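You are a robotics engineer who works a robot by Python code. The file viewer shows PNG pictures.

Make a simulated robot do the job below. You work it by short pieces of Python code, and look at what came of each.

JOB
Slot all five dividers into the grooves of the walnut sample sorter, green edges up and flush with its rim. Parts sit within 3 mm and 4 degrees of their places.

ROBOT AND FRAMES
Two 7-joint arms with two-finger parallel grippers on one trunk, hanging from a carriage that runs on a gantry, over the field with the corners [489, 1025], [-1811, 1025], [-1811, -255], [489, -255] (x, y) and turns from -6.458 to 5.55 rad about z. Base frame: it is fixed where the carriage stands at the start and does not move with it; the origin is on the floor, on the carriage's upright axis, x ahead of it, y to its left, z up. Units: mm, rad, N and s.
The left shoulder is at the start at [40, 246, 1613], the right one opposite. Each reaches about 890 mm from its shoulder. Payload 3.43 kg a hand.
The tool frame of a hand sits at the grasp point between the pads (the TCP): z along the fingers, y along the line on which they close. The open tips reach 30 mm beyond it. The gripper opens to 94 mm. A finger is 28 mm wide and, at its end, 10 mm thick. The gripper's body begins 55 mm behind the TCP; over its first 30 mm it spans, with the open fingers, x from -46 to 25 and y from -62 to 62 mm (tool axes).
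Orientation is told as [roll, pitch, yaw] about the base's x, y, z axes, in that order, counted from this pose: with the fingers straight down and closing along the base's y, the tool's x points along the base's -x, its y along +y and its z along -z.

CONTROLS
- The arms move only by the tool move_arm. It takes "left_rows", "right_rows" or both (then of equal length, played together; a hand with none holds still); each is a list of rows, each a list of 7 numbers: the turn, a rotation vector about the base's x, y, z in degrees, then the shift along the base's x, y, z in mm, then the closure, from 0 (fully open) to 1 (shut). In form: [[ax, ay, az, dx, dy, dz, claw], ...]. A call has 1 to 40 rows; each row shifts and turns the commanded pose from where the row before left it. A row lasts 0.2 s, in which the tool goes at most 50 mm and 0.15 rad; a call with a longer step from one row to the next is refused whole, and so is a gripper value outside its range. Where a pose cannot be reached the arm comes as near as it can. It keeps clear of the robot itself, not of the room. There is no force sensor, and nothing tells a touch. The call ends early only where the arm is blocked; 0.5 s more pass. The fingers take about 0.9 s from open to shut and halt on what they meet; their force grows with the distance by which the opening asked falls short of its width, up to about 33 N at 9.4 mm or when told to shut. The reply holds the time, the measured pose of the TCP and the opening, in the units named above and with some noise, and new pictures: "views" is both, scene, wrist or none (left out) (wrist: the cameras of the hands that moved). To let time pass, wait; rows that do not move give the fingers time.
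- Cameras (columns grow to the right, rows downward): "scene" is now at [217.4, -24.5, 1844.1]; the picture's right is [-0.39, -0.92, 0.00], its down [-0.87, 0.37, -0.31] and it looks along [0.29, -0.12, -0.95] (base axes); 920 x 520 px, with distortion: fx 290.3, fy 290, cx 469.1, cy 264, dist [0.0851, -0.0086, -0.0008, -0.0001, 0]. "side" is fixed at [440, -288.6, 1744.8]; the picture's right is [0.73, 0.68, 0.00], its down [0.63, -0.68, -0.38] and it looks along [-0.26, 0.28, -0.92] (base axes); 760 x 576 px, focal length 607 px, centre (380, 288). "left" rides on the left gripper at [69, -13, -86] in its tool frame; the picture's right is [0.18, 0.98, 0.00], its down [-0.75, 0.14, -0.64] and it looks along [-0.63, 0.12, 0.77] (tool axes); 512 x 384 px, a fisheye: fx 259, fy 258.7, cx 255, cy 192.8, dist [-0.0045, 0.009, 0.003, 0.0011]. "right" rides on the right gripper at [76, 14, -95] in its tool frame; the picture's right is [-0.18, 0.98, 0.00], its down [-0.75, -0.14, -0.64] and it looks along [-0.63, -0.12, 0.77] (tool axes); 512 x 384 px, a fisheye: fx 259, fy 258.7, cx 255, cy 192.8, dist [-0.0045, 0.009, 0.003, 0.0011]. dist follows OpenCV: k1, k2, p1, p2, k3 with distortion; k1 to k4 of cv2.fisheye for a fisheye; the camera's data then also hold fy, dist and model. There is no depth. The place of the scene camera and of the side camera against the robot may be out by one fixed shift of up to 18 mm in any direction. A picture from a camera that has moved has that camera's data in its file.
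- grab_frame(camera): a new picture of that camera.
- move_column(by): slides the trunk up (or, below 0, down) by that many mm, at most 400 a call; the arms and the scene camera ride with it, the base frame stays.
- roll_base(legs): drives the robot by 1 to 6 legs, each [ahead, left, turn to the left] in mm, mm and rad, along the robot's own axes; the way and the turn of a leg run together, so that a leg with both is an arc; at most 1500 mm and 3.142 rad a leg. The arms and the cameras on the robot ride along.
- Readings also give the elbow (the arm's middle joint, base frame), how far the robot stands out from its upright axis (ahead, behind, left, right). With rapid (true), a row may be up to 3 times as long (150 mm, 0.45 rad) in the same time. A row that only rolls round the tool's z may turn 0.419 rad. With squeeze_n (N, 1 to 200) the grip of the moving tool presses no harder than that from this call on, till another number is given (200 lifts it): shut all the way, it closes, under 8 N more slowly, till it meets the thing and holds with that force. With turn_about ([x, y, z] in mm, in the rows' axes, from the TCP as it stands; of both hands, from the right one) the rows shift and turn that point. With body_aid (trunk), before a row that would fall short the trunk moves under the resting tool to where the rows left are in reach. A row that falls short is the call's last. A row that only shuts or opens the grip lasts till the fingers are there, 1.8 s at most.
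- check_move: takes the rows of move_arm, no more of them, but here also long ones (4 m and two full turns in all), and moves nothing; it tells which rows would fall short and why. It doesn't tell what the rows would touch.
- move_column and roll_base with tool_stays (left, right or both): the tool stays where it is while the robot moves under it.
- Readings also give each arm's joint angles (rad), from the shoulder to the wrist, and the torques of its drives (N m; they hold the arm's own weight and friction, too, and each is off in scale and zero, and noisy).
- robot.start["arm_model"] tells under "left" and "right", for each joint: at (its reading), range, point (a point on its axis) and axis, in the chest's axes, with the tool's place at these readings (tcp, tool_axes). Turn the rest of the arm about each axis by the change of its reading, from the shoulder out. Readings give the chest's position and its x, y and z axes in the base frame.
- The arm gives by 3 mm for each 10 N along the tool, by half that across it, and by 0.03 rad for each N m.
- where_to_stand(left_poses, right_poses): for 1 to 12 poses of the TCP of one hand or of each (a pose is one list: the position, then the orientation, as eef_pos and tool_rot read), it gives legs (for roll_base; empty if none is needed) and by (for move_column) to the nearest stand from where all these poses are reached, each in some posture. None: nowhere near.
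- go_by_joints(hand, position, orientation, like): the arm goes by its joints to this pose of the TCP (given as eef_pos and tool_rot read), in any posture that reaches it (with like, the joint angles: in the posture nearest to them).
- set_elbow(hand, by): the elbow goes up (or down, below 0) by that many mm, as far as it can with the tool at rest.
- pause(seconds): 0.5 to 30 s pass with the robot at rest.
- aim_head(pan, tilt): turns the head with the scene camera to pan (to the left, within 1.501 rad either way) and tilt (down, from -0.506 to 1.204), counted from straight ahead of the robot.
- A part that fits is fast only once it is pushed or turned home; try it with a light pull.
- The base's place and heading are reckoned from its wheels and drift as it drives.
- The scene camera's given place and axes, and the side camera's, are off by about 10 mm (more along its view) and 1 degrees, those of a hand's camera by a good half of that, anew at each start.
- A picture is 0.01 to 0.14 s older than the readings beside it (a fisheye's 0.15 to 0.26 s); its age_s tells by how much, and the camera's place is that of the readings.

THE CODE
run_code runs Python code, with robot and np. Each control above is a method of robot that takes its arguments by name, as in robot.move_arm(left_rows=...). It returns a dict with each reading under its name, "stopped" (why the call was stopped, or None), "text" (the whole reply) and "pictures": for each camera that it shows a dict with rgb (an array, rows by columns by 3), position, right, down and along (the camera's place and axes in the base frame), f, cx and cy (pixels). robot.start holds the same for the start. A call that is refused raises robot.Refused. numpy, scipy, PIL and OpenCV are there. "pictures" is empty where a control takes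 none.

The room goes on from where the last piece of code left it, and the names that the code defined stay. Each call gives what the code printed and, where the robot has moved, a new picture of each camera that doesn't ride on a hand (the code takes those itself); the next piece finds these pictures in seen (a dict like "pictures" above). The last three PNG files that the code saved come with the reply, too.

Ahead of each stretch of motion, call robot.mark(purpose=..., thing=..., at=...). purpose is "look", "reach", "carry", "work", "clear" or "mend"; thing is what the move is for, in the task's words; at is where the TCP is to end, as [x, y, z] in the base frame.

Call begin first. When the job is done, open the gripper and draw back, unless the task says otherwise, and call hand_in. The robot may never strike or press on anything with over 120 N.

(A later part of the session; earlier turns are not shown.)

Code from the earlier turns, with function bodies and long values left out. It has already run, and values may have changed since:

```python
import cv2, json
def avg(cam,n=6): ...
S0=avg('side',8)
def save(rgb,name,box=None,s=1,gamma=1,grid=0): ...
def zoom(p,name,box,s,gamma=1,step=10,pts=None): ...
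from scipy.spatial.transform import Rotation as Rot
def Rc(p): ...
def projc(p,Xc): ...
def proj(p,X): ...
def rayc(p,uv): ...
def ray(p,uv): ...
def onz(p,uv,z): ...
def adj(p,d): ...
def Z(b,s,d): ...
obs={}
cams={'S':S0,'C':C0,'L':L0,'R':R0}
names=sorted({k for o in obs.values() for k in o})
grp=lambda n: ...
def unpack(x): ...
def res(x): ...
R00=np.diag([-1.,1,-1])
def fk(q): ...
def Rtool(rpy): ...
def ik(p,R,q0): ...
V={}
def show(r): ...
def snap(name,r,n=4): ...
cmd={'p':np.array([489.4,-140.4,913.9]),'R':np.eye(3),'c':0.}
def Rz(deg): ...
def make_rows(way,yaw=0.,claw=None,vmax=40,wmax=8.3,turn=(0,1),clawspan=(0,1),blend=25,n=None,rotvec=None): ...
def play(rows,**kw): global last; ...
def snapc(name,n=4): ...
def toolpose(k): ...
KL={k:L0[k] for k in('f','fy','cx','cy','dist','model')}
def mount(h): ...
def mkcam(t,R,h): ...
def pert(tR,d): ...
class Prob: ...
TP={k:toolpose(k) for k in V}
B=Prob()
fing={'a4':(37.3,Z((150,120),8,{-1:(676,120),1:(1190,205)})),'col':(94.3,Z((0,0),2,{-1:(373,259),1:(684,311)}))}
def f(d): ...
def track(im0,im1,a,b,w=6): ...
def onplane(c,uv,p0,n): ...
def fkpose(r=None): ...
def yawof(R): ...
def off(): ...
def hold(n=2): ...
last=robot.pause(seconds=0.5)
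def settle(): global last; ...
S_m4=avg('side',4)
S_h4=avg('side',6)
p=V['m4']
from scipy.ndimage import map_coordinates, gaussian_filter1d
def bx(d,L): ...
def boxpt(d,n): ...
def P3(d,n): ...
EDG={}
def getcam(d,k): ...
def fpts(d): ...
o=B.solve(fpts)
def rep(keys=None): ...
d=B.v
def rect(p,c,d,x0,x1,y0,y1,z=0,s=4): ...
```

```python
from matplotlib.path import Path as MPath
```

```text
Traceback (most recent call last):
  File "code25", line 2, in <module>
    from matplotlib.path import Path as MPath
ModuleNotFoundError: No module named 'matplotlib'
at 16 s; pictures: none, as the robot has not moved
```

```python
from scipy.ndimage import spline_filter
def lum(p):
    if 'lum' not in p: p['lum']=spline_filter(p['rgb']@[.4,.4,.2],3)
    return p['lum']
def samp(p,uv,img=None): return map_coordinates(lum(p) if img is None else img,[uv[...,1],uv[...,0]],order=3,prefilter=False,mode='nearest')
def handmask(held=True):
    m=np.zeros((384,512),np.uint8)
    polys=[[(128,222),(410,250),(512,384),(60,384)]]
    if held: polys+=[[(236,131),(296,137),(312,172),(330,250),(212,240),(224,158)],[(279,26),(315,-5),(322,0),(286,145),(254,140)],[(279,26),(290,-5),(315,-5)]]
    else: polys+=[[(195,128),(245,128),(240,240),(165,240)],[(278,138),(325,138),(365,260),(278,250)]]
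    for q in polys: cv2.fillPoly(m,[np.array(q,np.int32)],1)
    yy,xx=np.mgrid[:384,:512];m[np.hypot(xx-255,yy-192.8)>287]=1;m[:2]=1;m[:,:2]=1;m[:,-2:]=1
    return m
HM=handmask();HM[:27,:]=0;HM[:2]=1;yy,xx=np.mgrid[:384,:512];HM[np.hypot(xx-255,yy-192.8)>287]=1
def free(m,uv):
    uv=np.atleast_2d(uv);i=np.round(uv).astype(int)
    if (i[:,0]<0).any() or (i[:,1]<0).any() or (i[:,0]>=m.shape[1]).any() or (i[:,1]>=m.shape[0]).any(): return False
    return not m[i[:,1],i[:,0]].any()
def locfeat(d,ft):
    ax,ay,t,w=d['bs'];kind,wall=ft[0],ft[1]
    sg=-1 if wall in 'NM' else 1
    if kind=='seam':
        return (np.array([sg*ax,ft[2],0]),np.array([1.,0,0]),np.array([0,1.,0])) if wall in 'NF' else (np.array([ft[2],sg*ay,0]),np.array([0,1.,0]),np.array([1.,0,0]))
    i,e=ft[2],ft[3]
    return (np.array([sg*(ax-2.4),d['gy'][i]+e*w/2,0]),np.array([0,1.,0]),np.array([1.,0,0])) if wall in 'NF' else (np.array([d['gx'][i]+e*w/2,sg*(ay-2.4),0]),np.array([1.,0,0]),np.array([0,1.,0]))
def measure_box(p,c,d,mask,skip=(),rng_=1.6,extra=None):
    ax,ay,t,w=d['bs'];fts=[]
    for wall in 'NF': fts+=[('seam',wall,s) for s in np.arange(-115,116,7.) if np.abs(d['gy']-s).min()>8]+[('gr',wall,i,e) for i in range(3) for e in(-1,1)]
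    for wall in 'MP': fts+=[('seam',wall,s) for s in np.arange(-75,76,7.) if np.abs(d['gx']-s).min()>8]+[('gr',wall,i,e) for i in range(2) for e in(-1,1)]
    out=[]
    for ft in fts:
        if ft[0]=='gr' and (ft[1],ft[2]) in skip: continue
        X,n,tg=locfeat(d,ft);ss=np.arange(-3,3.01,.05);ts=np.linspace(-3,3,9) if ft[0]=='seam' else np.linspace(-.7,.7,5)
        G=X+ss[:,None,None]*n+ts[None,:,None]*tg
        uv=proj(c,bx(d,G.reshape(-1,3))).reshape(len(ss),len(ts),2)
        if not free(mask,uv[20:-20:10].reshape(-1,2)): continue
        if extra is not None and extra(bx(d,X)[0]): continue
        u0=uv[60,len(ts)//2];tv=uv[60,-1]-uv[60,0];tv/=np.linalg.norm(tv);nv=np.array([-tv[1],tv[0]]);sc=(uv[80,len(ts)//2]-u0)@nv
        if sc<0: nv=-nv;sc=-sc
        if sc<.5: continue
        pr=samp(p,uv).mean(1);sig_=.45/sc/.05
        if ft[0]=='seam': g=gaussian_filter1d(pr,sig_,order=2)*(20/sc)**2
        else: g=ft[3]*gaussian_filter1d(pr,sig_,order=1)*(20/sc)
        m=np.abs(ss)<=rng_;j=np.argmax(np.where(m,g,-1e9))
        if abs(ss[j])>rng_-.06 or g[j]<(5 if ft[0]=='seam' else 7): continue
        out.append((ft,uv[j,len(ts)//2].copy(),nv,sc,g[j]))
    return out
B.add('K',[0,0,0,0],[.3,.5,.5,.005]);B.add('eb',[0.],[.5])
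def withK(c,d):
    c['f']=KL['f']*(1+d['K'][0]/100);c['fy']=KL['fy']*(1+d['K'][0]/100);c['cx']=KL['cx']+d['K'][1];c['cy']=KL['cy']+d['K'][2];c['dist']=KL['dist']+[d['K'][3],0,0,0];return c
def getcam(d,k): return withK(mkcam(*pert(TP[k],d['v'+k]),d['h']),d) if k in V else adj(cams[k],d['v'+k])
def toolcam(d): return withK(mkcam(np.zeros(3),np.eye(3),d['h']),d)
def edge_res(d,c,E):
    X=np.array([locfeat(d,e[0])[0] for e in E]);uv=proj(c,bx(d,X))
    r=np.sum((uv-np.array([e[1] for e in E]))*np.array([e[2] for e in E]),1)
    return r+np.array([e[0][3]*d['eb'][0] if e[0][0]=='gr' else 0 for e in E])
def fedge(d): return np.concatenate([edge_res(d,getcam(d,k),E)/np.array([.3 if e[0][0]=='seam' else .25 for e in E]) for k,E in EDG.items()])
def fpts(d):
    r=[]
    for k in obs:
        ks=list(obs[k])
        if ks: r.append(((proj(getcam(d,k),[P3(d,n) for n in ks])-np.array([obs[k][n] for n in ks]))/np.array([[.6 if n[0].isdigit() or k not in EDG else 2.] for n in ks])).ravel())
    c=toolcam(d)
    for k,(w,o) in fing.items():
        for sg in o: r.append((proj(c,d['tip']+[0,sg*(w/2+d['tw'][0]),0])[0]-o[sg])/.7)
    return np.concatenate(r)
Smask=np.zeros((576,760),np.uint8);cv2.fillPoly(Smask,[np.array([(540,228),(600,228),(600,266),(545,266)],np.int32)],1)
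for it in range(2):
    d=B.v
    for k in('m4','h4'): EDG[k]=measure_box(V[k],getcam(d,k),d,HM)
    EDG['S']=measure_box(S0,getcam(d,'S'),d,Smask,rng_=2)
    o=B.solve(lambda d:np.r_[fpts(d),fedge(d)],nfev=8)
print(o.cost);rep(['z','h','tip','tw','K','eb','bp','bs','gx','gy']+['v'+k for k in V]+['vS']);d=B.v
for k,E in EDG.items():
    r=edge_res(d,getcam(d,k),E);print(k,len(E),r.std())
    for wall in 'NFMP': print('  ',wall,np.array([x for x,e in zip(r,E) if e[0][:2]==('seam',wall)]).round(1),[(e[0][2:],round(x,2)) for x,e in zip(r.tolist(),E) if e[0][:2]==('gr',wall)])
```

```text
58.363951628488444
z [815.6  813.   759.72] +- [ 1.66 30.    3.67]
h [ 15.8   -7.17 -18.32  -0.16  -0.04  -0.17] +- [0.53 0.36 1.62 0.1  0.12 0.07]
tip [14.44 -0.05 30.08] +- [0.7  0.18 0.99]
tw [0.73] +- [0.36]
K [ 0.23 -0.14  0.08 -0.  ] +- [0.17 0.47 0.42 0.  ]
eb [0.18] +- [0.13]
bp [294.04 149.57 816.09  -0.02] +- [0.41 0.4  1.65 0.08]
bs [ 85.36 125.36   4.2    6.38] +- [0.13 0.2  0.28 0.28]
gx [-35.12  19.88] +- [0.13 0.15]
gy [ 69.65  14.92 -55.06] +- [0.3  0.13 0.16]
vstart [ 0.47 -0.83 -0.04  0.    0.   -0.04] +- [0.52 0.53 0.36 0.04 0.04 0.11]
vroll [-0.18  1.31  0.04  0.01  0.01  0.  ] +- [0.39 0.5  0.38 0.04 0.04 0.04]
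vcol [-0.04 -0.33 -0.15 -0.    0.   -0.  ] +- [0.33 0.34 0.73 0.04 0.04 0.04]
va4 [ 0.08  0.12 -0.26  0.   -0.02  0.02] +- [0.29 0.28 0.3  0.04 0.04 0.04]
vg4 [ 0.11  0.02  0.21 -0.01  0.    0.  ] +- [0.29 0.29 0.3  0.05 0.04 0.04]
vm4 [-0.09 -0.09 -0.03  0.    0.01 -0.03] +- [0.26 0.27 0.27 0.04 0.04 0.04]
vh4 [ 0.05  0.09  0.09  0.   -0.02  0.01] +- [0.36 0.37 0.31 0.04 0.04 0.04]
vS [-10.66   1.61  21.21   0.37   0.27  -0.57] +- [2.92 2.85 2.08 0.16 0.17 0.1 ]
m4 49 0.07504360526369978
   N [ 0.   0.  -0.  -0.   0.1 -0.  -0.1  0.  -0.1  0.  -0.   0.1 -0.   0.   0.   0.  -0.1 -0.   0.   0.   0.1 -0.  -0.   0.1  0.1  0.1] [((1, -1), 0.11), ((1, 1), 0.26), ((2, -1), 0.03), ((2, 1), -0.29)]
   F [-0.1  0.  -0.1] []
   M [ 0.1  0.   0.   0.   0.   0.   0.   0.   0.   0.  -0.  -0.  -0.  -0. ] [((0, -1), 0.12), ((0, 1), -0.02)]
   P [] []
h4 84 0.0972308939371964
   N [ 0.   0.   0.1  0.1 -0.  -0.1 -0.  -0.  -0.2  0.1  0.1  0.1  0.1 -0.2 -0.1 -0.1 -0.1 -0.1 -0.1 -0.1  0.   0.2  0.2  0.2] [((1, -1), 0.06), ((1, 1), -0.15), ((2, -1), -0.13), ((2, 1), 0.1)]
   F [ 0.   0.   0.   0.1  0.1  0.1 -0.  -0.   0.  -0.   0.   0.1  0.1  0.   0.  -0.   0.1  0.   0. ] [((1, -1), 0.07), ((1, 1), 0.01), ((2, -1), -0.21), ((2, 1), 0.44)]
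   M [ 0.1  0.1  0.1  0.1  0.   0.   0.   0.   0.   0.  -0.  -0.   0.  -0.1  0.1 -0.1  0. ] [((0, -1), -0.23), ((0, 1), 0.12), ((1, -1), -0.0), ((1, 1), 0.03)]
   P [-0.1 -0.1 -0.  -0.  -0.1 -0.  -0.  -0.1  0.1  0.1  0.1] [((1, -1), 0.03)]
S 96 0.10408690375561847
   N [ 0.  0.  0.  0.  0.  0.  0.  0.  0.  0. -0. -0. -0. -0. -0. -0. -0. -0. -0. -0. -0. -0. -0. -0. -0. -0. -0.] [((0, -1), -0.11), ((0, 1), 0.45), ((1, -1), 0.16), ((1, 1), -0.42), ((2, -1), 0.04), ((2, 1), -0.19)]
   F [-0.  -0.  -0.  -0.  -0.1 -0.  -0.  -0.1 -0.1 -0.1 -0.  -0.  -0.   0.2 -0.1 -0.1 -0.   0.1  0.1 -0.1  0.   0.   0.1 -0. ] [((0, -1), 0.14), ((0, 1), -0.12), ((1, -1), -0.03), ((1, 1), -0.29), ((2, -1), 0.22), ((2, 1), 0.08)]
   M [-0.  -0.1 -0.1 -0.  -0.  -0.1 -0.1 -0.  -0.  -0.   0.  -0.  -0.  -0.   0.   0.   0.   0. ] [((0, -1), -0.41), ((0, 1), 0.16), ((1, -1), -0.07), ((1, 1), 0.03)]
   P [ 0.1 -0.   0.   0.   0.  -0.  -0.1  0.1  0.1  0. ] [((0, -1), 0.13)]
at 16 s; pictures: none, as the robot has not moved
```

```python
B.pri['gy']=(np.array([70,15,-55.]),np.array([.15]*3));B.pri['gx']=(np.array([-35,20.]),np.array([.15]*2))
o=B.solve(lambda d:np.r_[fpts(d),fedge(d)],nfev=6);d=B.v;rep(['bp','bs','gx','gy','h'])
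ct=toolcam(d)
def tool_in_world(d,k): return pert(TP[k],d['v'+k])
t,R=tool_in_world(d,'g4')
for n in('4a','4b','4n0','4n1'): print(n,R.T@(P3(d,n)-t))
def rect_tool(p,z,x0=85,x1=10,y0=-12,y1=12,s=14):
    xs=np.arange(x0,x1,-1/s);ys=np.arange(y0,y1,1/s);X,Y=np.meshgrid(xs,ys,indexing='ij')
    uv=proj(ct,np.c_[X.ravel(),Y.ravel(),np.full(X.size,z)])
    im=np.stack([map_coordinates(p['rgb'][...,i],[uv[:,1],uv[:,0]],order=3).reshape(X.shape) for i in range(3)],-1)
    for y in range(y0+2,y1,2): im[:6 if y else 16,int((y-y0)*s)]=[255,0,0]
    for x in range(80,x1,-5): im[int((x0-x)*s),:8 if x%10 else 16]=[255,0,0]
    return im
save(np.hstack([rect_tool(V['g4'],-1.2),rect_tool(V['h4'],-1.2),rect_tool(V['g4'],46.5),rect_tool(V['h4'],46.5)]),'a.png')
def edges_y(p,z,x,y0,y1,ch):
    ys=np.arange(y0,y1,.02);xs=x+np.linspace(-3,3,13);X,Y=np.meshgrid(xs,ys,indexing='ij')
    uv=proj(ct,np.c_[X.ravel(),Y.ravel(),np.full(X.size,z)])
    pr=map_coordinates(p['rgb']@ch,[uv[:,1],uv[:,0]],order=3).reshape(X.shape).mean(0)
    g=np.abs(gaussian_filter1d(pr,10,order=1,mode='nearest'));return ys[np.argmax(g)]
for k in('g4','m4','h4'):
    print(k,'right top',np.array([edges_y(V[k],-1.2,x,0,5,[0,1,0]) for x in range(70,32,-6)]),'green low',np.array([edges_y(V[k],-1.2,x,-5,-1,[1,0,0]) for x in range(70,32,-6)]),'bottom',np.array([edges_y(V[k],46.5,x,-5,1,[1,1,1]) for x in list(range(70,36,-6))+[27,17]]))
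```

```text
bp [294.   149.57 816.09  -0.02] +- [0.41 0.39 1.64 0.08]
bs [ 85.36 125.38   4.2    6.36] +- [0.12 0.17 0.28 0.28]
gx [-35.07  19.94] +- [0.1  0.11]
gy [ 69.94  14.97 -55.03] +- [0.13 0.1  0.11]
h [ 15.82  -7.16 -18.3   -0.15  -0.04  -0.17] +- [0.52 0.35 1.62 0.1  0.12 0.07]
4a [-89.72  -0.99  -0.81]
4b [78.15 -1.62 -1.08]
4n0 [-25.69  -1.06  -0.91]
4n1 [29.29 -1.33 -1.  ]
g4 right top [2.04 2.02 2.02 2.06 2.06 1.98 2.  ] green low [-3.38 -3.44 -3.46 -3.46 -3.48 -3.46 -3.36] bottom [-2.44 -3.5  -3.52 -3.52 -3.48 -3.56 -4.06 -3.62]
m4 right top [1.56 1.7  1.64 1.72 1.88 1.88 1.86] green low [-3.32 -3.32 -3.36 -3.38 -3.4  -3.38 -3.26] bottom [-3.48 -3.54 -3.56 -3.54 -3.52 -3.6  -4.2  -3.76]
h4 right top [1.7  1.68 1.66 1.62 1.6  1.56 1.56] green low [-3.3  -3.32 -3.34 -3.36 -3.38 -3.36 -3.22] bottom [-3.48 -3.54 -3.54 -3.56 -3.54 -3.58 -4.32 -3.7 ]
at 16 s; pictures: a.png
```

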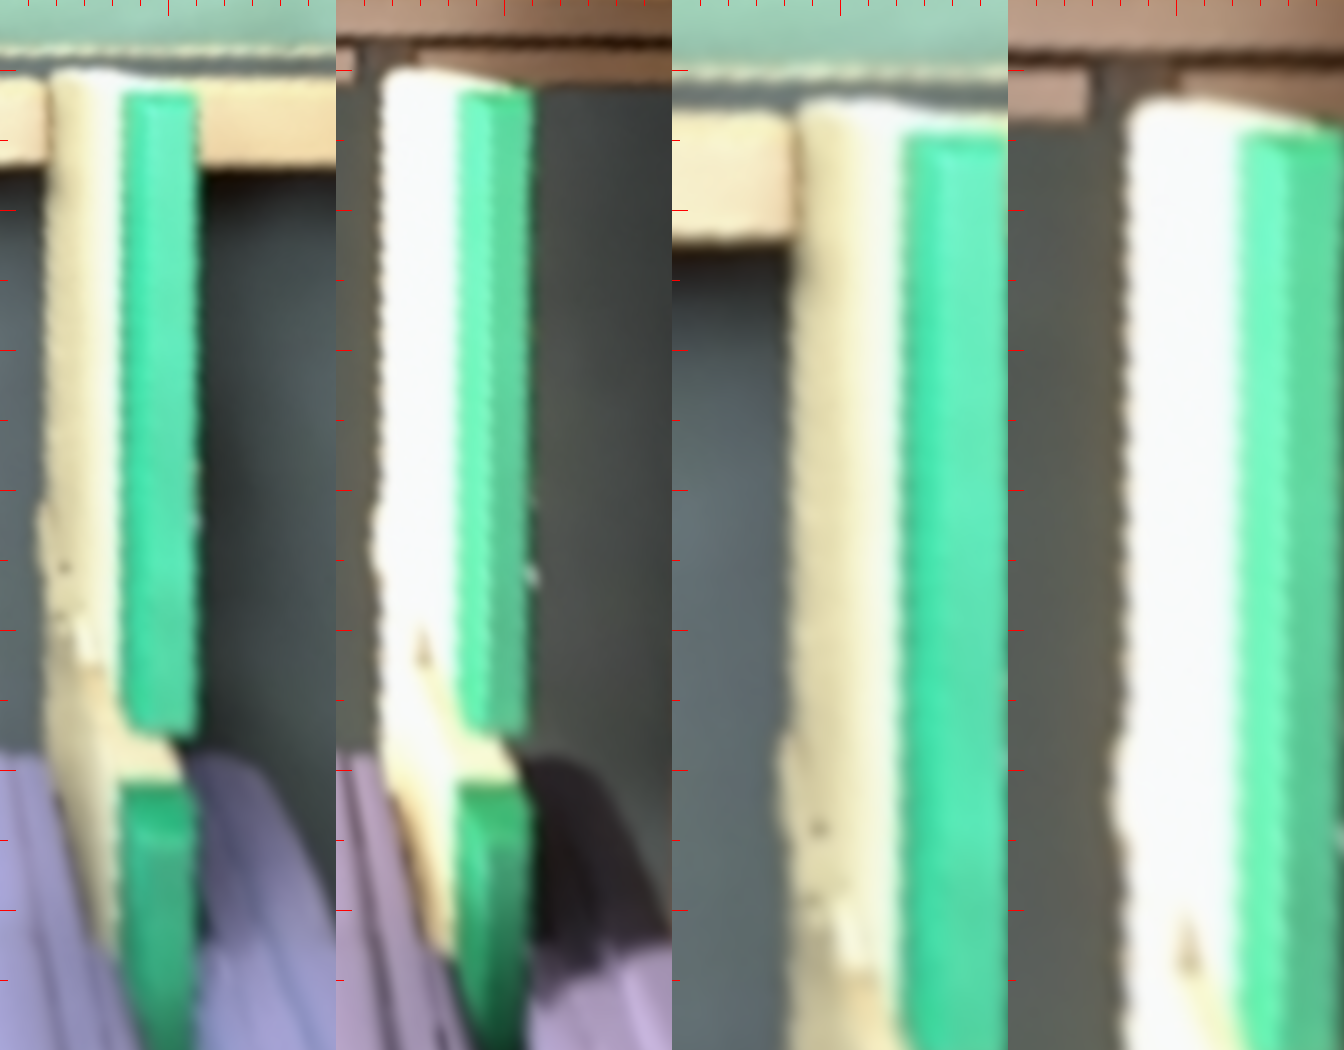

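```python
def divframe(d,q):
    a=P3(d,q+'a');b=P3(d,q+'b');u=(a-b)/np.linalg.norm(a-b);return (a+b)/2,u,np.array([u[1],-u[0],0])
def cross_profile(k,q,s,half=4):
    c=getcam(d,k);m,u,n=divframe(d,q)
    cy=(c['position']-m)@n;cz=c['position'][2]-m[2]
    span=abs(cy)*60/(cz+60)+8
    ys=np.arange(-5,span,.02)*np.sign(cy);ss=s+np.linspace(-half,half,9)
    G=m+ys[None,:,None]*n+ss[:,None,None]*u
    uv=proj(c,G.reshape(-1,3));im=np.stack([map_coordinates(V[k]['rgb'][...,i],[uv[:,1],uv[:,0]],order=3).reshape(9,-1).mean(0) for i in range(3)],-1)
    g=np.linalg.norm(gaussian_filter1d(im,12,axis=0,order=1,mode='nearest'),axis=1)*50
    from scipy.signal import find_peaks
    pk,_=find_peaks(g,height=12)
    print(k,q,s,'cam',round(cy,1),round(cz,1),[(round(float(ys[j]),2),int(g[j]),'depth %.1f'%(cz*(abs(cy)-2.2)/(abs(cy)-ys[j]*np.sign(cy))-cz)) for j in pk])
for k,q,ss in [('a4','4',[-50,-10,5]),('a4','3',[-50,-10]),('g4','3',[-50,-10]),('a4','2',[-100,-40]),('g4','2',[-40]),('a4','5',[-30,-5]),('g4','5',[-30,-65]),('col','5',[-20,40,100]),('m4','5',[40,100]),('g4','4',[-50]),]:
    for s in ss: cross_profile(k,q,s)
```

```text
a4 4 -50 cam 26.4 162.6 [(-2.28, 139, 'depth -25.4'), (1.44, 35, 'depth -5.0'), (3.04, 115, 'depth 5.9'), (5.0, 28, 'depth 21.3'), (7.72, 105, 'depth 48.1')]
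a4 4 -10 cam 26.4 162.6 [(-3.64, 15, 'depth -31.6'), (-2.0, 116, 'depth -24.1'), (1.56, 24, 'depth -4.2'), (3.26, 101, 'depth 7.5'), (5.44, 27, 'depth 25.2'), (8.0, 82, 'depth 51.3')]
a4 4 5 cam 26.4 162.6 [(-1.96, 96, 'depth -23.9'), (1.64, 27, 'depth -3.7'), (3.36, 89, 'depth 8.2'), (7.76, 80, 'depth 48.6')]
a4 3 -50 cam 95.4 162.6 [(-3.12, 63, 'depth -8.8'), (2.66, 31, 'depth 0.8'), (4.72, 104, 'depth 4.5'), (15.66, 18, 'depth 27.4'), (18.96, 22, 'depth 35.6'), (22.66, 32, 'depth 45.7')]
a4 3 -10 cam 95.4 162.6 [(-2.74, 57, 'depth -8.2'), (3.04, 27, 'depth 1.5'), (5.16, 99, 'depth 5.3'), (15.66, 12, 'depth 27.4'), (19.76, 13, 'depth 37.7'), (23.14, 50, 'depth 47.1')]
g4 3 -50 cam 87.9 103.1 [(-3.56, 59, 'depth -6.5'), (0.6, 14, 'depth -1.9'), (2.88, 30, 'depth 0.8'), (5.94, 129, 'depth 4.7'), (14.38, 12, 'depth 17.1'), (17.94, 53, 'depth 23.2'), (21.06, 12, 'depth 29.1'), (24.62, 19, 'depth 36.5'), (28.92, 48, 'depth 46.7')]
g4 3 -10 cam 87.9 103.1 [(-3.26, 51, 'depth -6.2'), (3.28, 26, 'depth 1.3'), (6.22, 119, 'depth 5.1'), (7.92, 14, 'depth 7.4'), (20.74, 16, 'depth 28.5'), (25.08, 25, 'depth 37.6'), (29.28, 42, 'depth 47.7')]
a4 2 -100 cam 165.9 162.6 [(-3.26, 38, 'depth -5.2'), (-0.72, 25, 'depth -2.8'), (3.16, 20, 'depth 1.0'), (6.94, 74, 'depth 4.8'), (39.12, 68, 'depth 47.3'), (41.42, 16, 'depth 51.2')]
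a4 2 -40 cam 165.9 162.6 [(-3.46, 37, 'depth -5.4'), (3.44, 17, 'depth 1.2'), (7.22, 76, 'depth 5.1'), (32.32, 20, 'depth 36.7'), (39.32, 47, 'depth 47.7')]
g4 2 -40 cam 158.4 103.1 [(-3.76, 39, 'depth -3.8'), (-1.4, 17, 'depth -2.3'), (3.76, 16, 'depth 1.0'), (9.42, 76, 'depth 5.0'), (43.04, 33, 'depth 36.5'), (51.28, 16, 'depth 47.3'), (65.92, 35, 'depth 71.1')]
a4 5 -30 cam -42.9 162.6 [(2.34, 73, 'depth -16.3'), (-1.34, 153, 'depth -3.4'), (-3.14, 65, 'depth 3.8'), (-6.94, 20, 'depth 21.4'), (-11.24, 46, 'depth 46.4'), (-17.66, 12, 'depth 99.6'), (-18.9, 12, 'depth 113.2')]
a4 5 -5 cam -42.9 162.6 [(2.46, 60, 'depth -16.7'), (-1.42, 125, 'depth -3.1'), (-3.2, 53, 'depth 4.1'), (-7.56, 15, 'depth 24.7'), (-11.22, 36, 'depth 46.3'), (-18.74, 12, 'depth 111.3')]
g4 5 -30 cam -50.4 103.1 [(2.16, 34, 'depth -8.6'), (-1.44, 174, 'depth -1.6'), (-4.88, 63, 'depth 6.1'), (-14.1, 13, 'depth 33.8'), (-17.48, 37, 'depth 47.9'), (-20.82, 12, 'depth 64.9'), (-23.8, 14, 'depth 83.7'), (-25.08, 12, 'depth 93.2')]
g4 5 -65 cam -50.4 103.1 [(2.3, 31, 'depth -8.8'), (-1.36, 226, 'depth -1.8'), (-4.98, 69, 'depth 6.3'), (-7.72, 31, 'depth 13.3'), (-9.46, 23, 'depth 18.3'), (-11.66, 28, 'depth 25.2'), (-15.56, 21, 'depth 39.5'), (-17.8, 41, 'depth 49.3'), (-23.28, 19, 'depth 80.1'), (-23.94, 20, 'depth 84.7')]
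col 5 -20 cam -59.9 202.9 [(1.82, 53, 'depth -13.2'), (-1.6, 124, 'depth -2.1'), (-3.66, 45, 'depth 5.3'), (-7.8, 15, 'depth 21.8'), (-12.92, 23, 'depth 46.3'), (-20.84, 12, 'depth 96.9')]
col 5 40 cam -59.9 202.9 [(1.82, 18, 'depth -13.2'), (-1.42, 65, 'depth -2.7'), (-3.6, 42, 'depth 5.0'), (-7.18, 14, 'depth 19.2'), (-12.92, 26, 'depth 46.3')]
col 5 100 cam -59.9 202.9 [(2.18, 56, 'depth -14.3'), (-1.28, 29, 'depth -3.2'), (-3.48, 44, 'depth 4.6'), (-15.56, 14, 'depth 61.2')]
m4 5 40 cam -147.8 182.3 [(-1.08, 151, 'depth -1.4'), (-6.44, 50, 'depth 5.5'), (-28.62, 15, 'depth 40.4'), (-32.5, 19, 'depth 47.9'), (-38.5, 17, 'depth 60.5'), (-40.76, 18, 'depth 65.7')]
m4 5 100 cam -147.8 182.3 [(2.9, 22, 'depth -6.2'), (-1.16, 101, 'depth -1.3'), (-6.48, 48, 'depth 5.5'), (-32.38, 39, 'depth 47.7'), (-35.94, 21, 'depth 55.0'), (-37.72, 20, 'depth 58.8'), (-44.06, 13, 'depth 73.5')]
g4 4 -50 cam 18.9 103.1 [(-3.56, 175, 'depth -26.5'), (1.98, 176, 'depth -1.3'), (5.22, 38, 'depth 22.8'), (7.56, 121, 'depth 48.9')]
at 16 s; pictures: none, as the robot has not moved
```

```python
def side_check(Simg,t,R,xs,sgn=None,y0=-.4,z0=-1.2):
    c=getcam(d,'S');out=[]
    for x in xs:
        zs=np.arange(-25,70,.05);xx=x+np.linspace(-5,5,11)
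        G=np.stack(np.broadcast_arrays(xx[:,None],y0,z0+zs[None,:]),-1)
        uv=proj(c,G.reshape(-1,3)@R.T+t);im=np.stack([map_coordinates(Simg['rgb'][...,i],[uv[:,1],uv[:,0]],order=3).reshape(11,-1).mean(0) for i in range(3)],-1)
        gr=np.clip(im[:,1]-im[:,0],0,None);w=np.clip(gr-gr.max()*.4,0,None)*(np.abs(zs)<15)
        g=np.abs(gaussian_filter1d(im.sum(1),20,order=1,mode='nearest'));g2=np.abs(gaussian_filter1d(im[:,0],20,order=1,mode='nearest'))
        out.append((x,(w*zs).sum()/max(w.sum(),1e-9),zs[np.argmax(g2*(zs>2)*(zs<18))],zs[np.argmax(g*(zs>35))]))
    print(np.array(out))
t,R=tool_in_world(d,'h4');print(t,Rot.from_matrix(R@R00).as_euler('xyz',degrees=True))
side_check(S_h4,t,R,[70,60,50,42,-42,-50,-60,-70,-80])
t,R=tool_in_world(d,'m4');side_check(S_m4,t,R,[70,60,50,42,-60,-70,-80])
```

```text
[288.91 221.69 876.59] [-0.05 -0.1   0.37]
[[ 70.     3.14   9.    55.3 ]
 [ 60.     3.31   9.05  55.7 ]
 [ 50.     3.76   9.25  55.65]
 [ 42.     3.62   9.35  55.6 ]
 [-42.     4.51   9.85  56.05]
 [-50.     4.51   9.85  56.1 ]
 [-60.     4.38  10.    56.3 ]
 [-70.     4.52  10.1   56.15]
 [-80.     4.74  10.1   56.35]]
[[ 70.     3.78  12.85  60.35]
 [ 60.     4.41  13.2   61.05]
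 [ 50.     3.95  13.15  60.4 ]
 [ 42.     3.87  13.45  61.1 ]
 [-60.     1.31  14.65  51.9 ]
 [-70.     4.45  13.95  51.9 ]
 [-80.     4.83  14.75  60.7 ]]
at 16 s; pictures: none, as the robot has not moved
```

```python
H=47.
def inhand(xc,ytop,ztop,yaw,roll,pitch=0.):
    """divider frame in the tool frame: origin top centre, x along, z down. yaw=dy/dx, roll=dy/dz, pitch=dz/dx"""
    ex=np.array([1,yaw,pitch]);ex/=np.linalg.norm(ex);ez=np.array([0,roll,1.]);ez-=ex*(ez@ex);ez/=np.linalg.norm(ez)
    return np.array([xc,ytop+yaw*xc,ztop+pitch*xc]),np.array([ex,np.cross(ez,ex),ez]).T
def slot(kind,i,psi,dz=0.):
    d=B.v;o=bx(d,[0,d['gy'][i],dz] if kind=='s' else [d['gx'][i],0,dz])[0]
    return o,Rz(psi+d['bp'][3])@R00
def tool_for(D,W): R=W[1]@D[1].T;return W[0]-R@D[0],R
def where(D,tR,W,L):
    o=tR[0]+tR[1]@D[0];R=tR[1]@D[1]
    for nm,q in(('cam end, bottom',[L,0,H]),('far end, bottom',[-L,0,H]),('cam end, top',[L,0,0]),('far end, top',[-L,0,0])):
        e=W[1].T@(o+R@q-W[0]);print('  %s: along %+.2f across %+.2f height over rim %.1f'%(nm,e[0]-q[0],e[1],-e[2]))
def goto(tR,cur,way=(),**kw):
    rv=Rot.from_matrix(tR[1]@cur[1].T).as_rotvec(degrees=True);dl=cmd['p']-cur[0]
    return make_rows([np.array(w)+dl for w in way]+[tR[0]+dl],rotvec=rv,**kw)
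def locate(k,mask=None,skip=(),extra=None):
    TP[k]=toolpose(k);B.add('v'+k,np.zeros(6),[.5]*3+[.0012]*3)
    for it in range(2):
        E=measure_box(V[k],getcam(B.v,k),B.v,HM if mask is None else mask,skip,extra=extra)
        B.solve(lambda d:edge_res(d,getcam(d,k),E)/.3,free=['v'+k],nfev=8)
    EDG[k]=E;r=edge_res(B.v,getcam(B.v,k),E)
    print(k,'features',len(E),'grooves',sum(e[0][0]=='gr' for e in E),'rms',r.std().round(2),'vs joints',B.v['v'+k]*[1,1,1,57.3,57.3,57.3],'+-',B.sd['v'+k]*[1,1,1,57.3,57.3,57.3])
    return tool_in_world(B.v,k)
D4=inhand(-5.8,-.5,-1.2,.0028,-.019)
cur=tool_in_world(d,'h4');where(D4,cur,slot('s',0,0),84)
rows=goto(tool_for(D4,slot('s',0,0,H+2.5)),cur,vmax=7);print(np.array(rows))
play(rows);settle();p=snapc('l4',6);cur=locate('l4');where(D4,cur,slot('s',0,0),84)
zoom(p,'a.png',(230,0,350,160),7,0.9)
S_=avg('side',6);zoom(S_,'b.png',(470,180,600,300),9,0.8)
```

```text
cam end, bottom: along -0.78 across +0.44 height over rim 14.6
  far end, bottom: along -0.78 across +1.12 height over rim 14.9
  cam end, top: along -0.69 across +1.37 height over rim 61.6
  far end, top: along -0.69 across +2.05 height over rim 61.9
[[ 0.57  0.05 -0.11 -0.34 -0.83 -6.09  1.  ]
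 [ 0.57  0.05 -0.11 -0.34 -0.83 -6.09  1.  ]]
{'stopped': None, 'clock': 16.6, 'left_eef_pos': [287.9, 220.2, 864.1], 'left_tool_rot': [0.021, 0.0, -0.005], 'left_width': 8.3, 'left_joint angles': [-0.286, -0.134, 0.651, 1.754, -0.365, -1.424, -0.304], 'left_joint torques': [2.72, 3.15, 1.14, 9.45, -0.04, -0.04, 0.08], 'chest position': [29.4, -200.0, 1463.0]}
cmd [287.31 220.34 864.81] [ 1.13  0.11 -0.23] fk [288.41 220.04 864.5 ] [ 1.21  0.03 -0.38] read [ 1.2   0.   -0.29]
l4 features 77 grooves 16 rms 0.12 vs joints [ 0.45 -0.46 -0.29 -0.04 -0.05  0.07] +- [0.07 0.09 0.1  0.04 0.04 0.03]
  cam end, bottom: along +0.30 across +0.70 height over rim 2.5
  far end, bottom: along +0.31 across -0.29 height over rim 2.2
  cam end, top: along +0.22 across +0.64 height over rim 49.5
  far end, top: along +0.22 across -0.35 height over rim 49.2
at 17 s; pictures: scene, side, a.png, b.png
```

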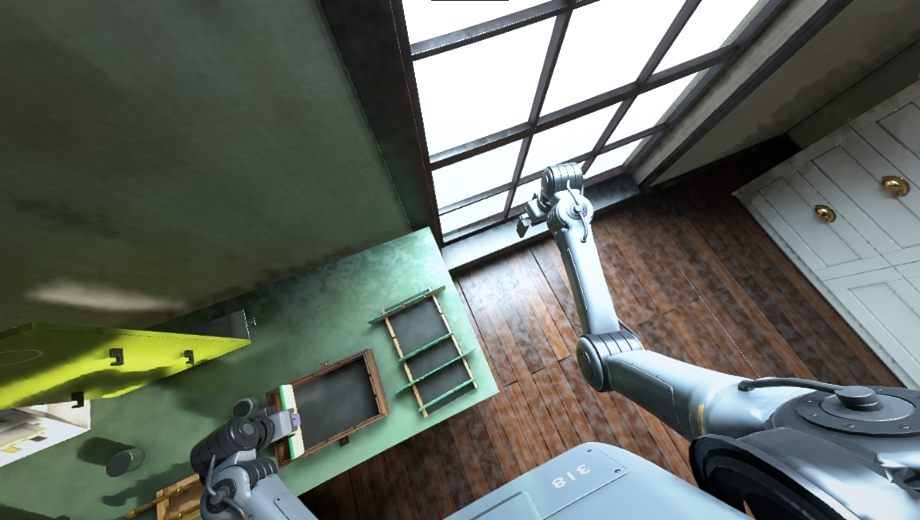

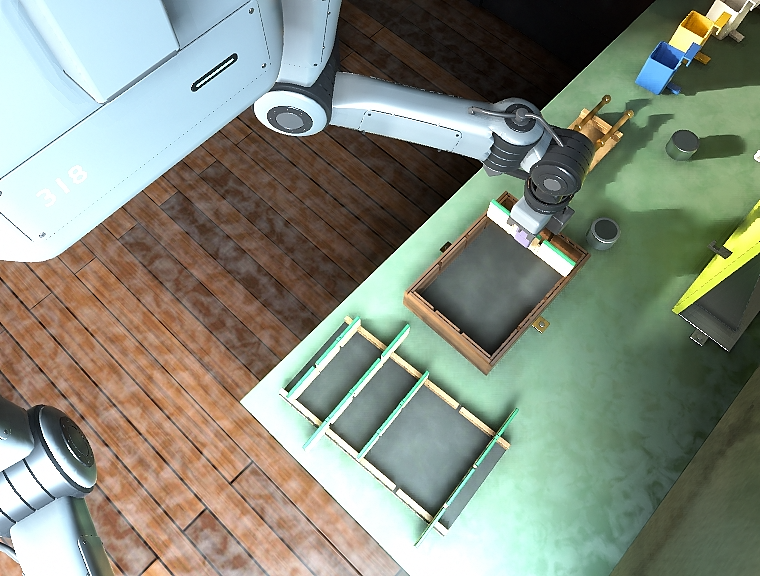

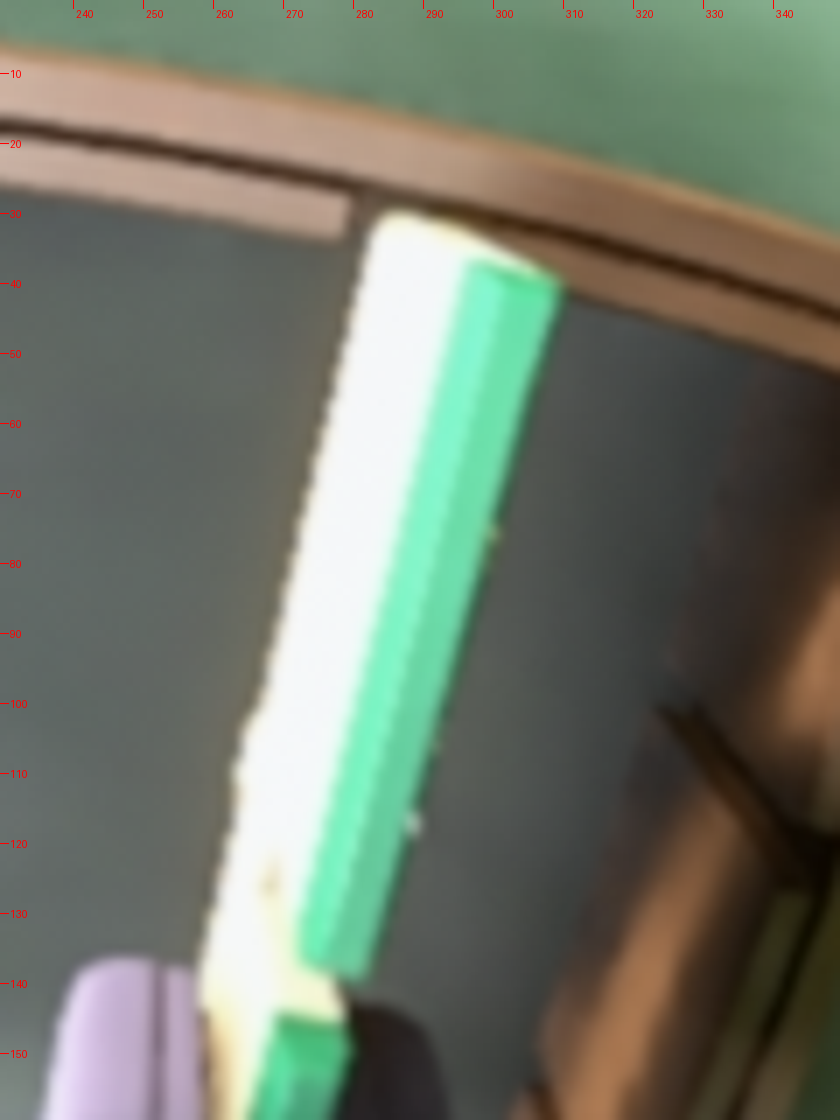

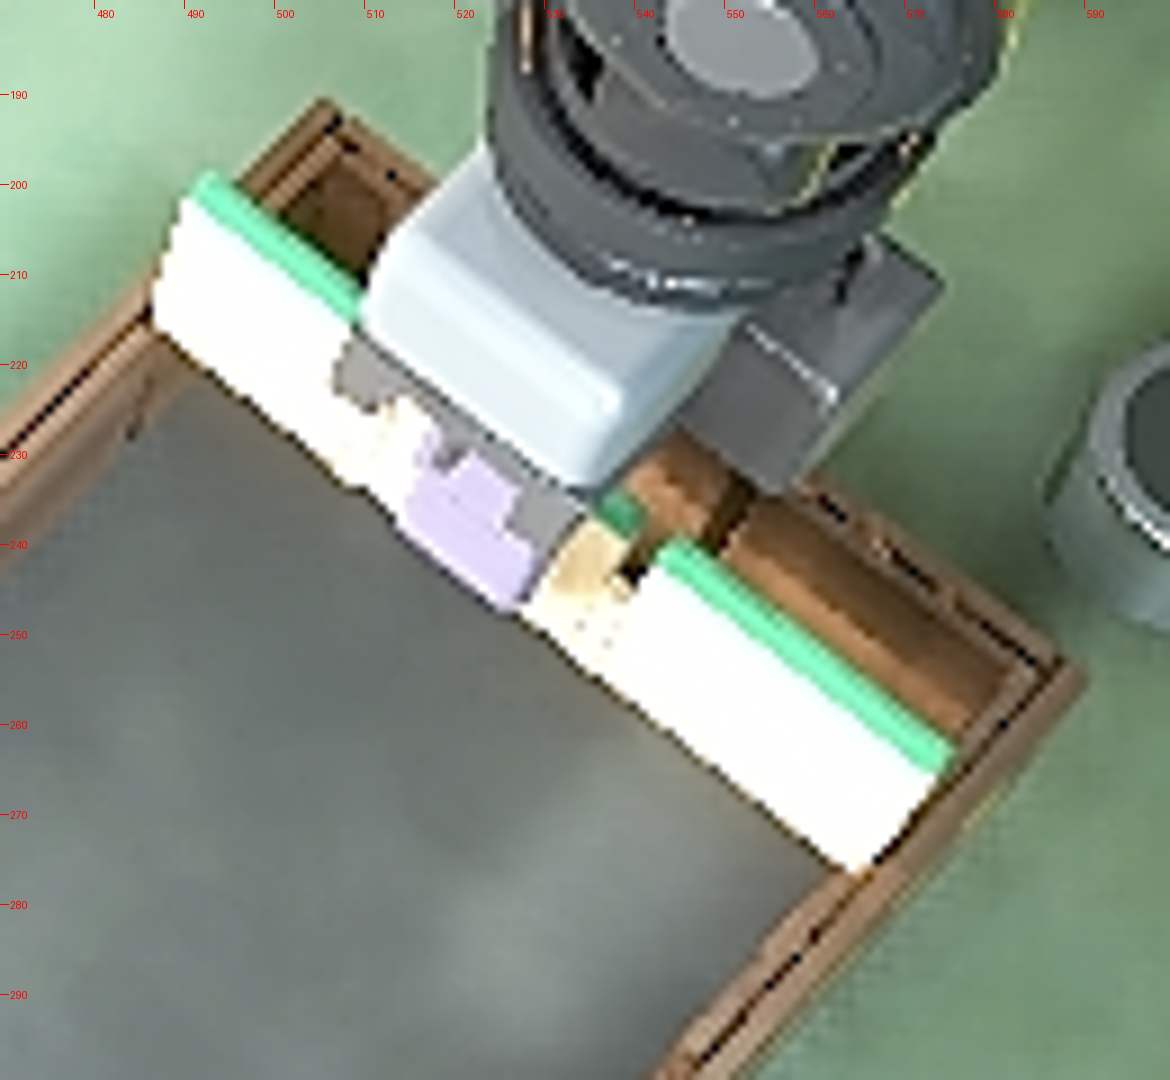

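```python
robot.mark(purpose='carry',thing='short divider with both notches up, into its grooves',at=[288,220,815])
rows=[[0,0,.27,.3,-.2,-1.0,1],[0,0,0,0,0,-3,1],[0,0,0,0,0,-5,1],[0,0,0,0,0,-5,1]]
play(rows);settle();show(last);p=snapc('i4',6);cur=locate('i4');where(D4,cur,slot('s',0,0),84)
for k in('l4','i4'): print(k,'right top',np.array([edges_y(V[k],-1.2,x,0,5,[0,1,0]) for x in range(70,32,-6)]),'bottom',np.array([edges_y(V[k],46.5,x,-5,1,[1,1,1]) for x in list(range(70,36,-6))]))
zoom(p,'a.png',(230,0,350,160),7,0.9)
S_=avg('side',6);zoom(S_,'b.png',(470,180,600,300),9,0.8)
```

```text
{'stopped': None, 'clock': 18.2, 'left_eef_pos': [288.2, 220.4, 849.3], 'left_tool_rot': [0.019, 0.002, 0.002], 'left_width': 8.3, 'left_joint angles': [-0.288, -0.113, 0.63, 1.703, -0.346, -1.384, -0.29], 'left_joint torques': [3.2, 3.41, 1.63, 10.14, -0.1, 0.01, 0.18], 'chest position': [29.4, -200.1, 1463.0]}
cmd [287.61 220.14 850.81] [1.13 0.11 0.04] fk [288.05 219.9  849.37] [1.11 0.14 0.18] read [1.09 0.11 0.11]
{'stopped': None, 'clock': 18.7, 'left_eef_pos': [288.3, 220.5, 849.5], 'left_tool_rot': [0.019, 0.002, 0.002], 'left_width': 8.3, 'left_joint angles': [-0.288, -0.113, 0.63, 1.703, -0.346, -1.384, -0.29], 'left_joint torques': [3.18, 3.84, 1.39, 10.31, -0.03, -0.11, 0.08], 'chest position': [29.4, -200.1, 1463.0]}
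i4 features 69 grooves 14 rms 0.15 vs joints [ 0.14  0.2   0.06  0.02 -0.03  0.08] +- [0.06 0.09 0.09 0.04 0.05 0.03]
  cam end, bottom: along +0.13 across -0.06 height over rim -12.3
  far end, bottom: along +0.13 across +0.29 height over rim -12.7
  cam end, top: along +0.03 across -0.09 height over rim 34.7
  far end, top: along +0.03 across +0.26 height over rim 34.3
l4 right top [1.74 1.74 1.7  1.64 1.64 1.58 1.6 ] bottom [-3.42 -3.44 -3.54 -3.54 -3.52 -3.56]
i4 right top [1.76 1.76 1.72 1.68 1.68 1.6  1.62] bottom [-3.36 -3.4  -3.46 -3.46 -3.46 -3.5 ]
at 19 s; pictures: scene, side, a.png, b.png
```

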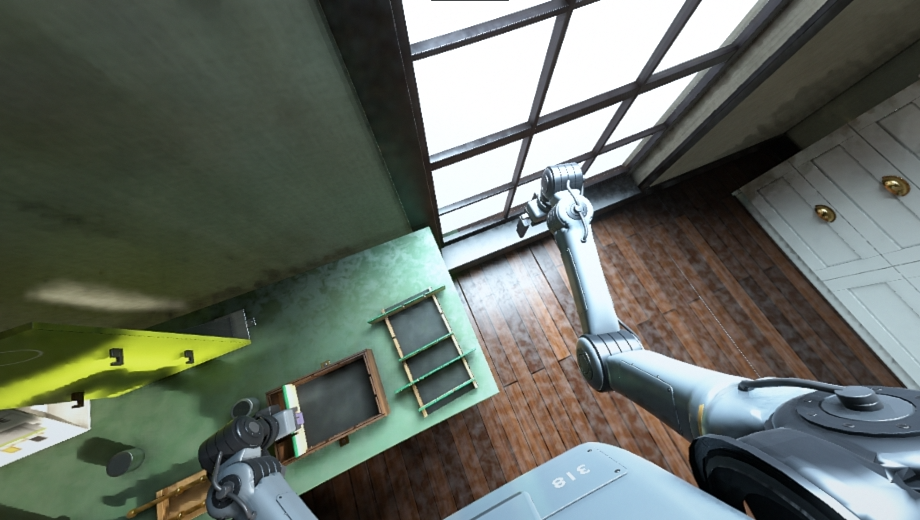

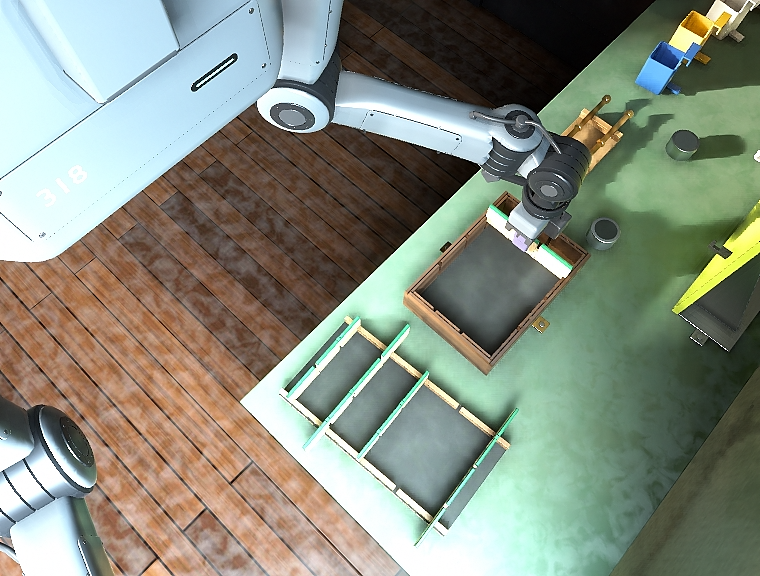

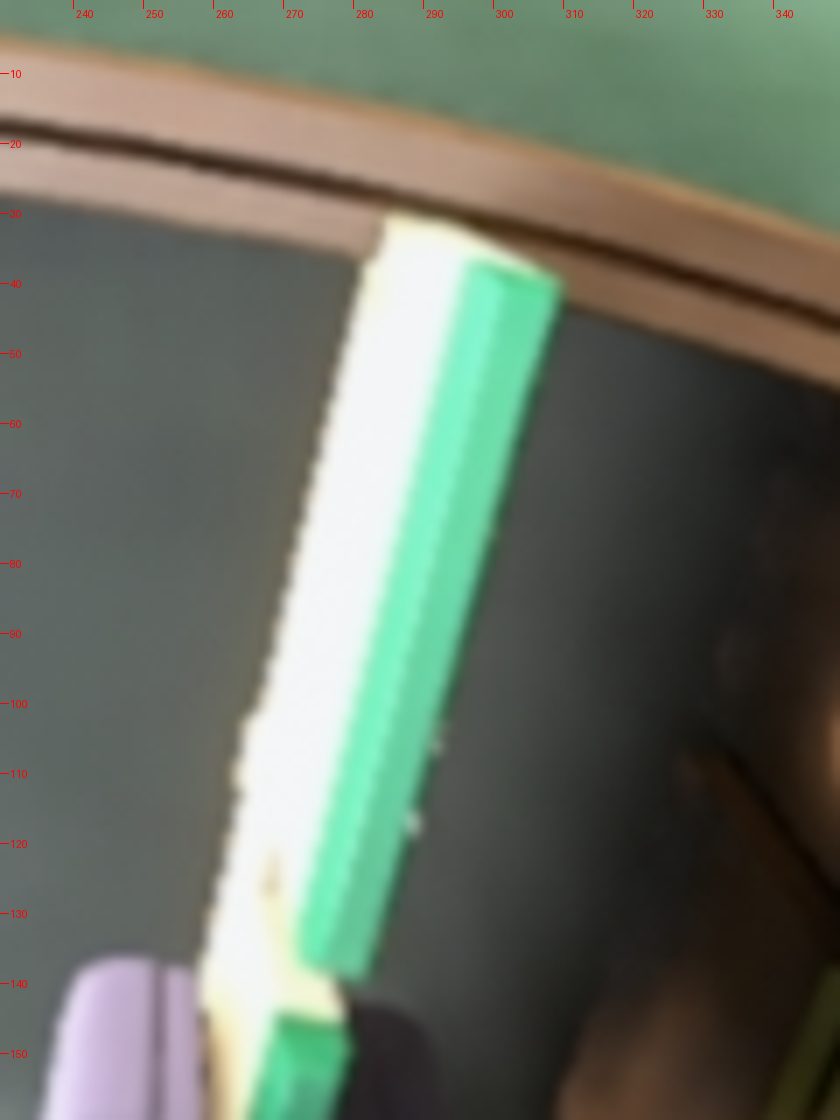

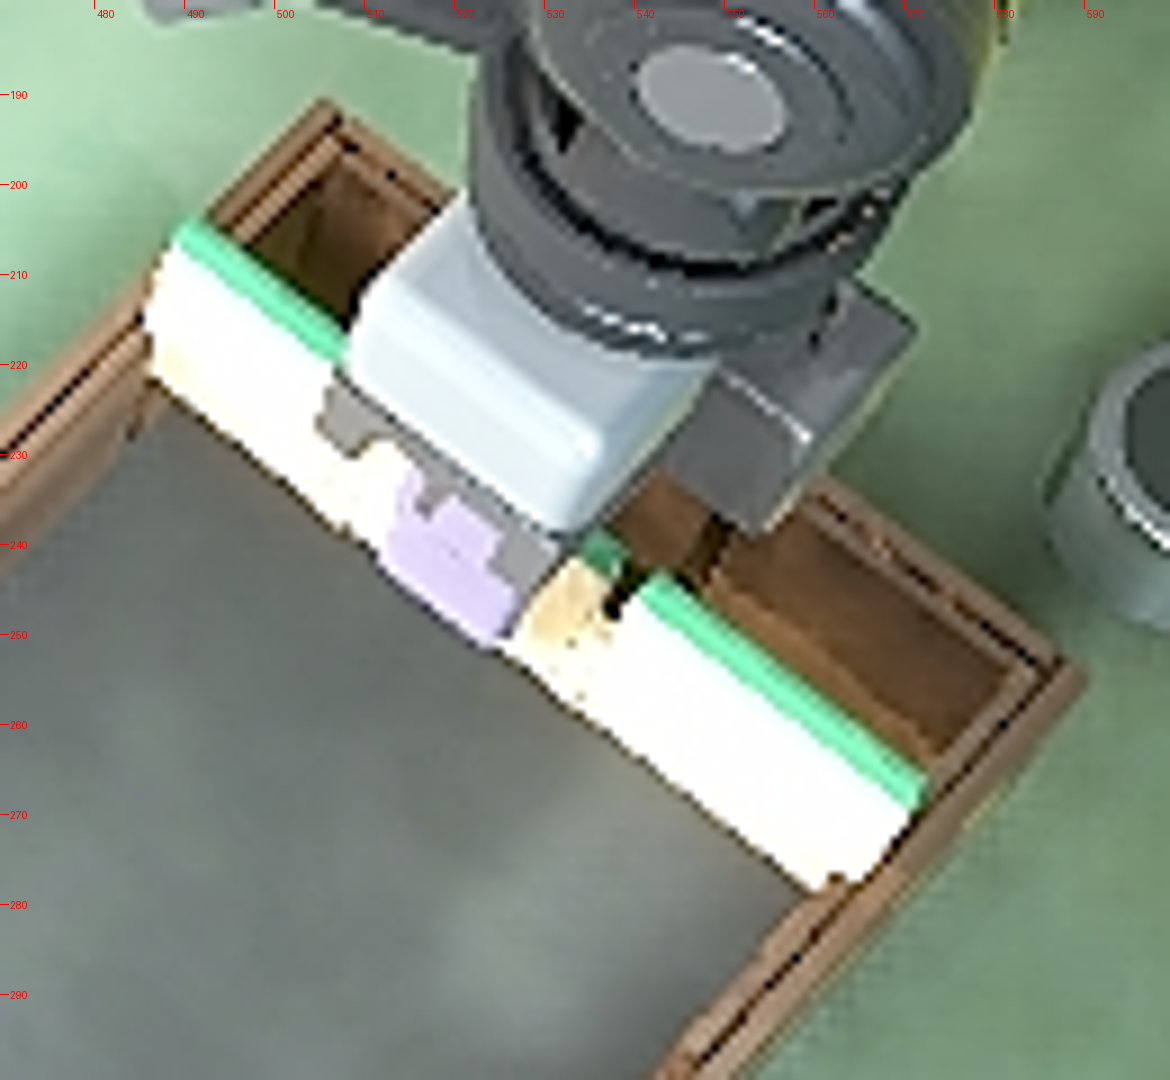

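```python
rows=make_rows([cmd['p']+[0,0,-35.5]],vmax=9)
play(rows);settle();show(last);p=snapc('s4',6);cur=locate('s4');where(D4,cur,slot('s',0,0),84)
for k in('s4',): print(k,'right top',np.array([edges_y(V[k],-1.2,x,0,5,[0,1,0]) for x in range(70,32,-6)]),'bottom',np.array([edges_y(V[k],46.5,x,-5,1,[1,1,1]) for x in list(range(70,36,-6))]))
save(p['rgb'],'a.png',None,2.5,0.8)
save(np.hstack([rect_tool(V['i4'],-1.2),rect_tool(V['s4'],-1.2)]),'c.png')
S_=avg('side',6);zoom(S_,'b.png',(470,180,600,300),9,0.8)
```

```text
{'stopped': None, 'clock': 20.2, 'left_eef_pos': [288.3, 220.9, 815.7], 'left_tool_rot': [0.021, 0.0, 0.0], 'left_width': 8.3, 'left_joint angles': [-0.286, -0.065, 0.581, 1.581, -0.305, -1.283, -0.279], 'left_joint torques': [3.2, 3.95, 1.61, 9.57, 0.04, -0.28, 0.16], 'chest position': [29.4, -200.1, 1463.0]}
cmd [287.61 220.14 815.31] [1.13 0.11 0.04] fk [287.6  219.91 814.73] [1.17 0.05 0.17] read [1.2 0.  0. ]
{'stopped': None, 'clock': 20.7, 'left_eef_pos': [288.4, 220.9, 815.8], 'left_tool_rot': [0.019, 0.0, 0.002], 'left_width': 8.3, 'left_joint angles': [-0.284, -0.065, 0.581, 1.581, -0.305, -1.285, -0.278], 'left_joint torques': [3.96, 4.3, 1.71, 9.46, -0.08, -0.1, 0.13], 'chest position': [29.4, -200.1, 1463.0]}
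s4 features 52 grooves 8 rms 0.36 vs joints [-0.56  0.01 -0.2   0.03 -0.07  0.08] +- [0.04 0.08 0.08 0.04 0.05 0.03]
  cam end, bottom: along +0.23 across -0.39 height over rim -47.0
  far end, bottom: along +0.23 across +0.11 height over rim -46.9
  cam end, top: along +0.25 across -0.45 height over rim 0.0
  far end, top: along +0.25 across +0.05 height over rim 0.1
s4 right top [1.96 1.94 1.92 2.14 1.86 1.82 1.86] bottom [-3.22 -3.24 -3.3  -3.28 -3.26 -3.32]
at 21 s; pictures: scene, side, a.png, c.png, b.png
```

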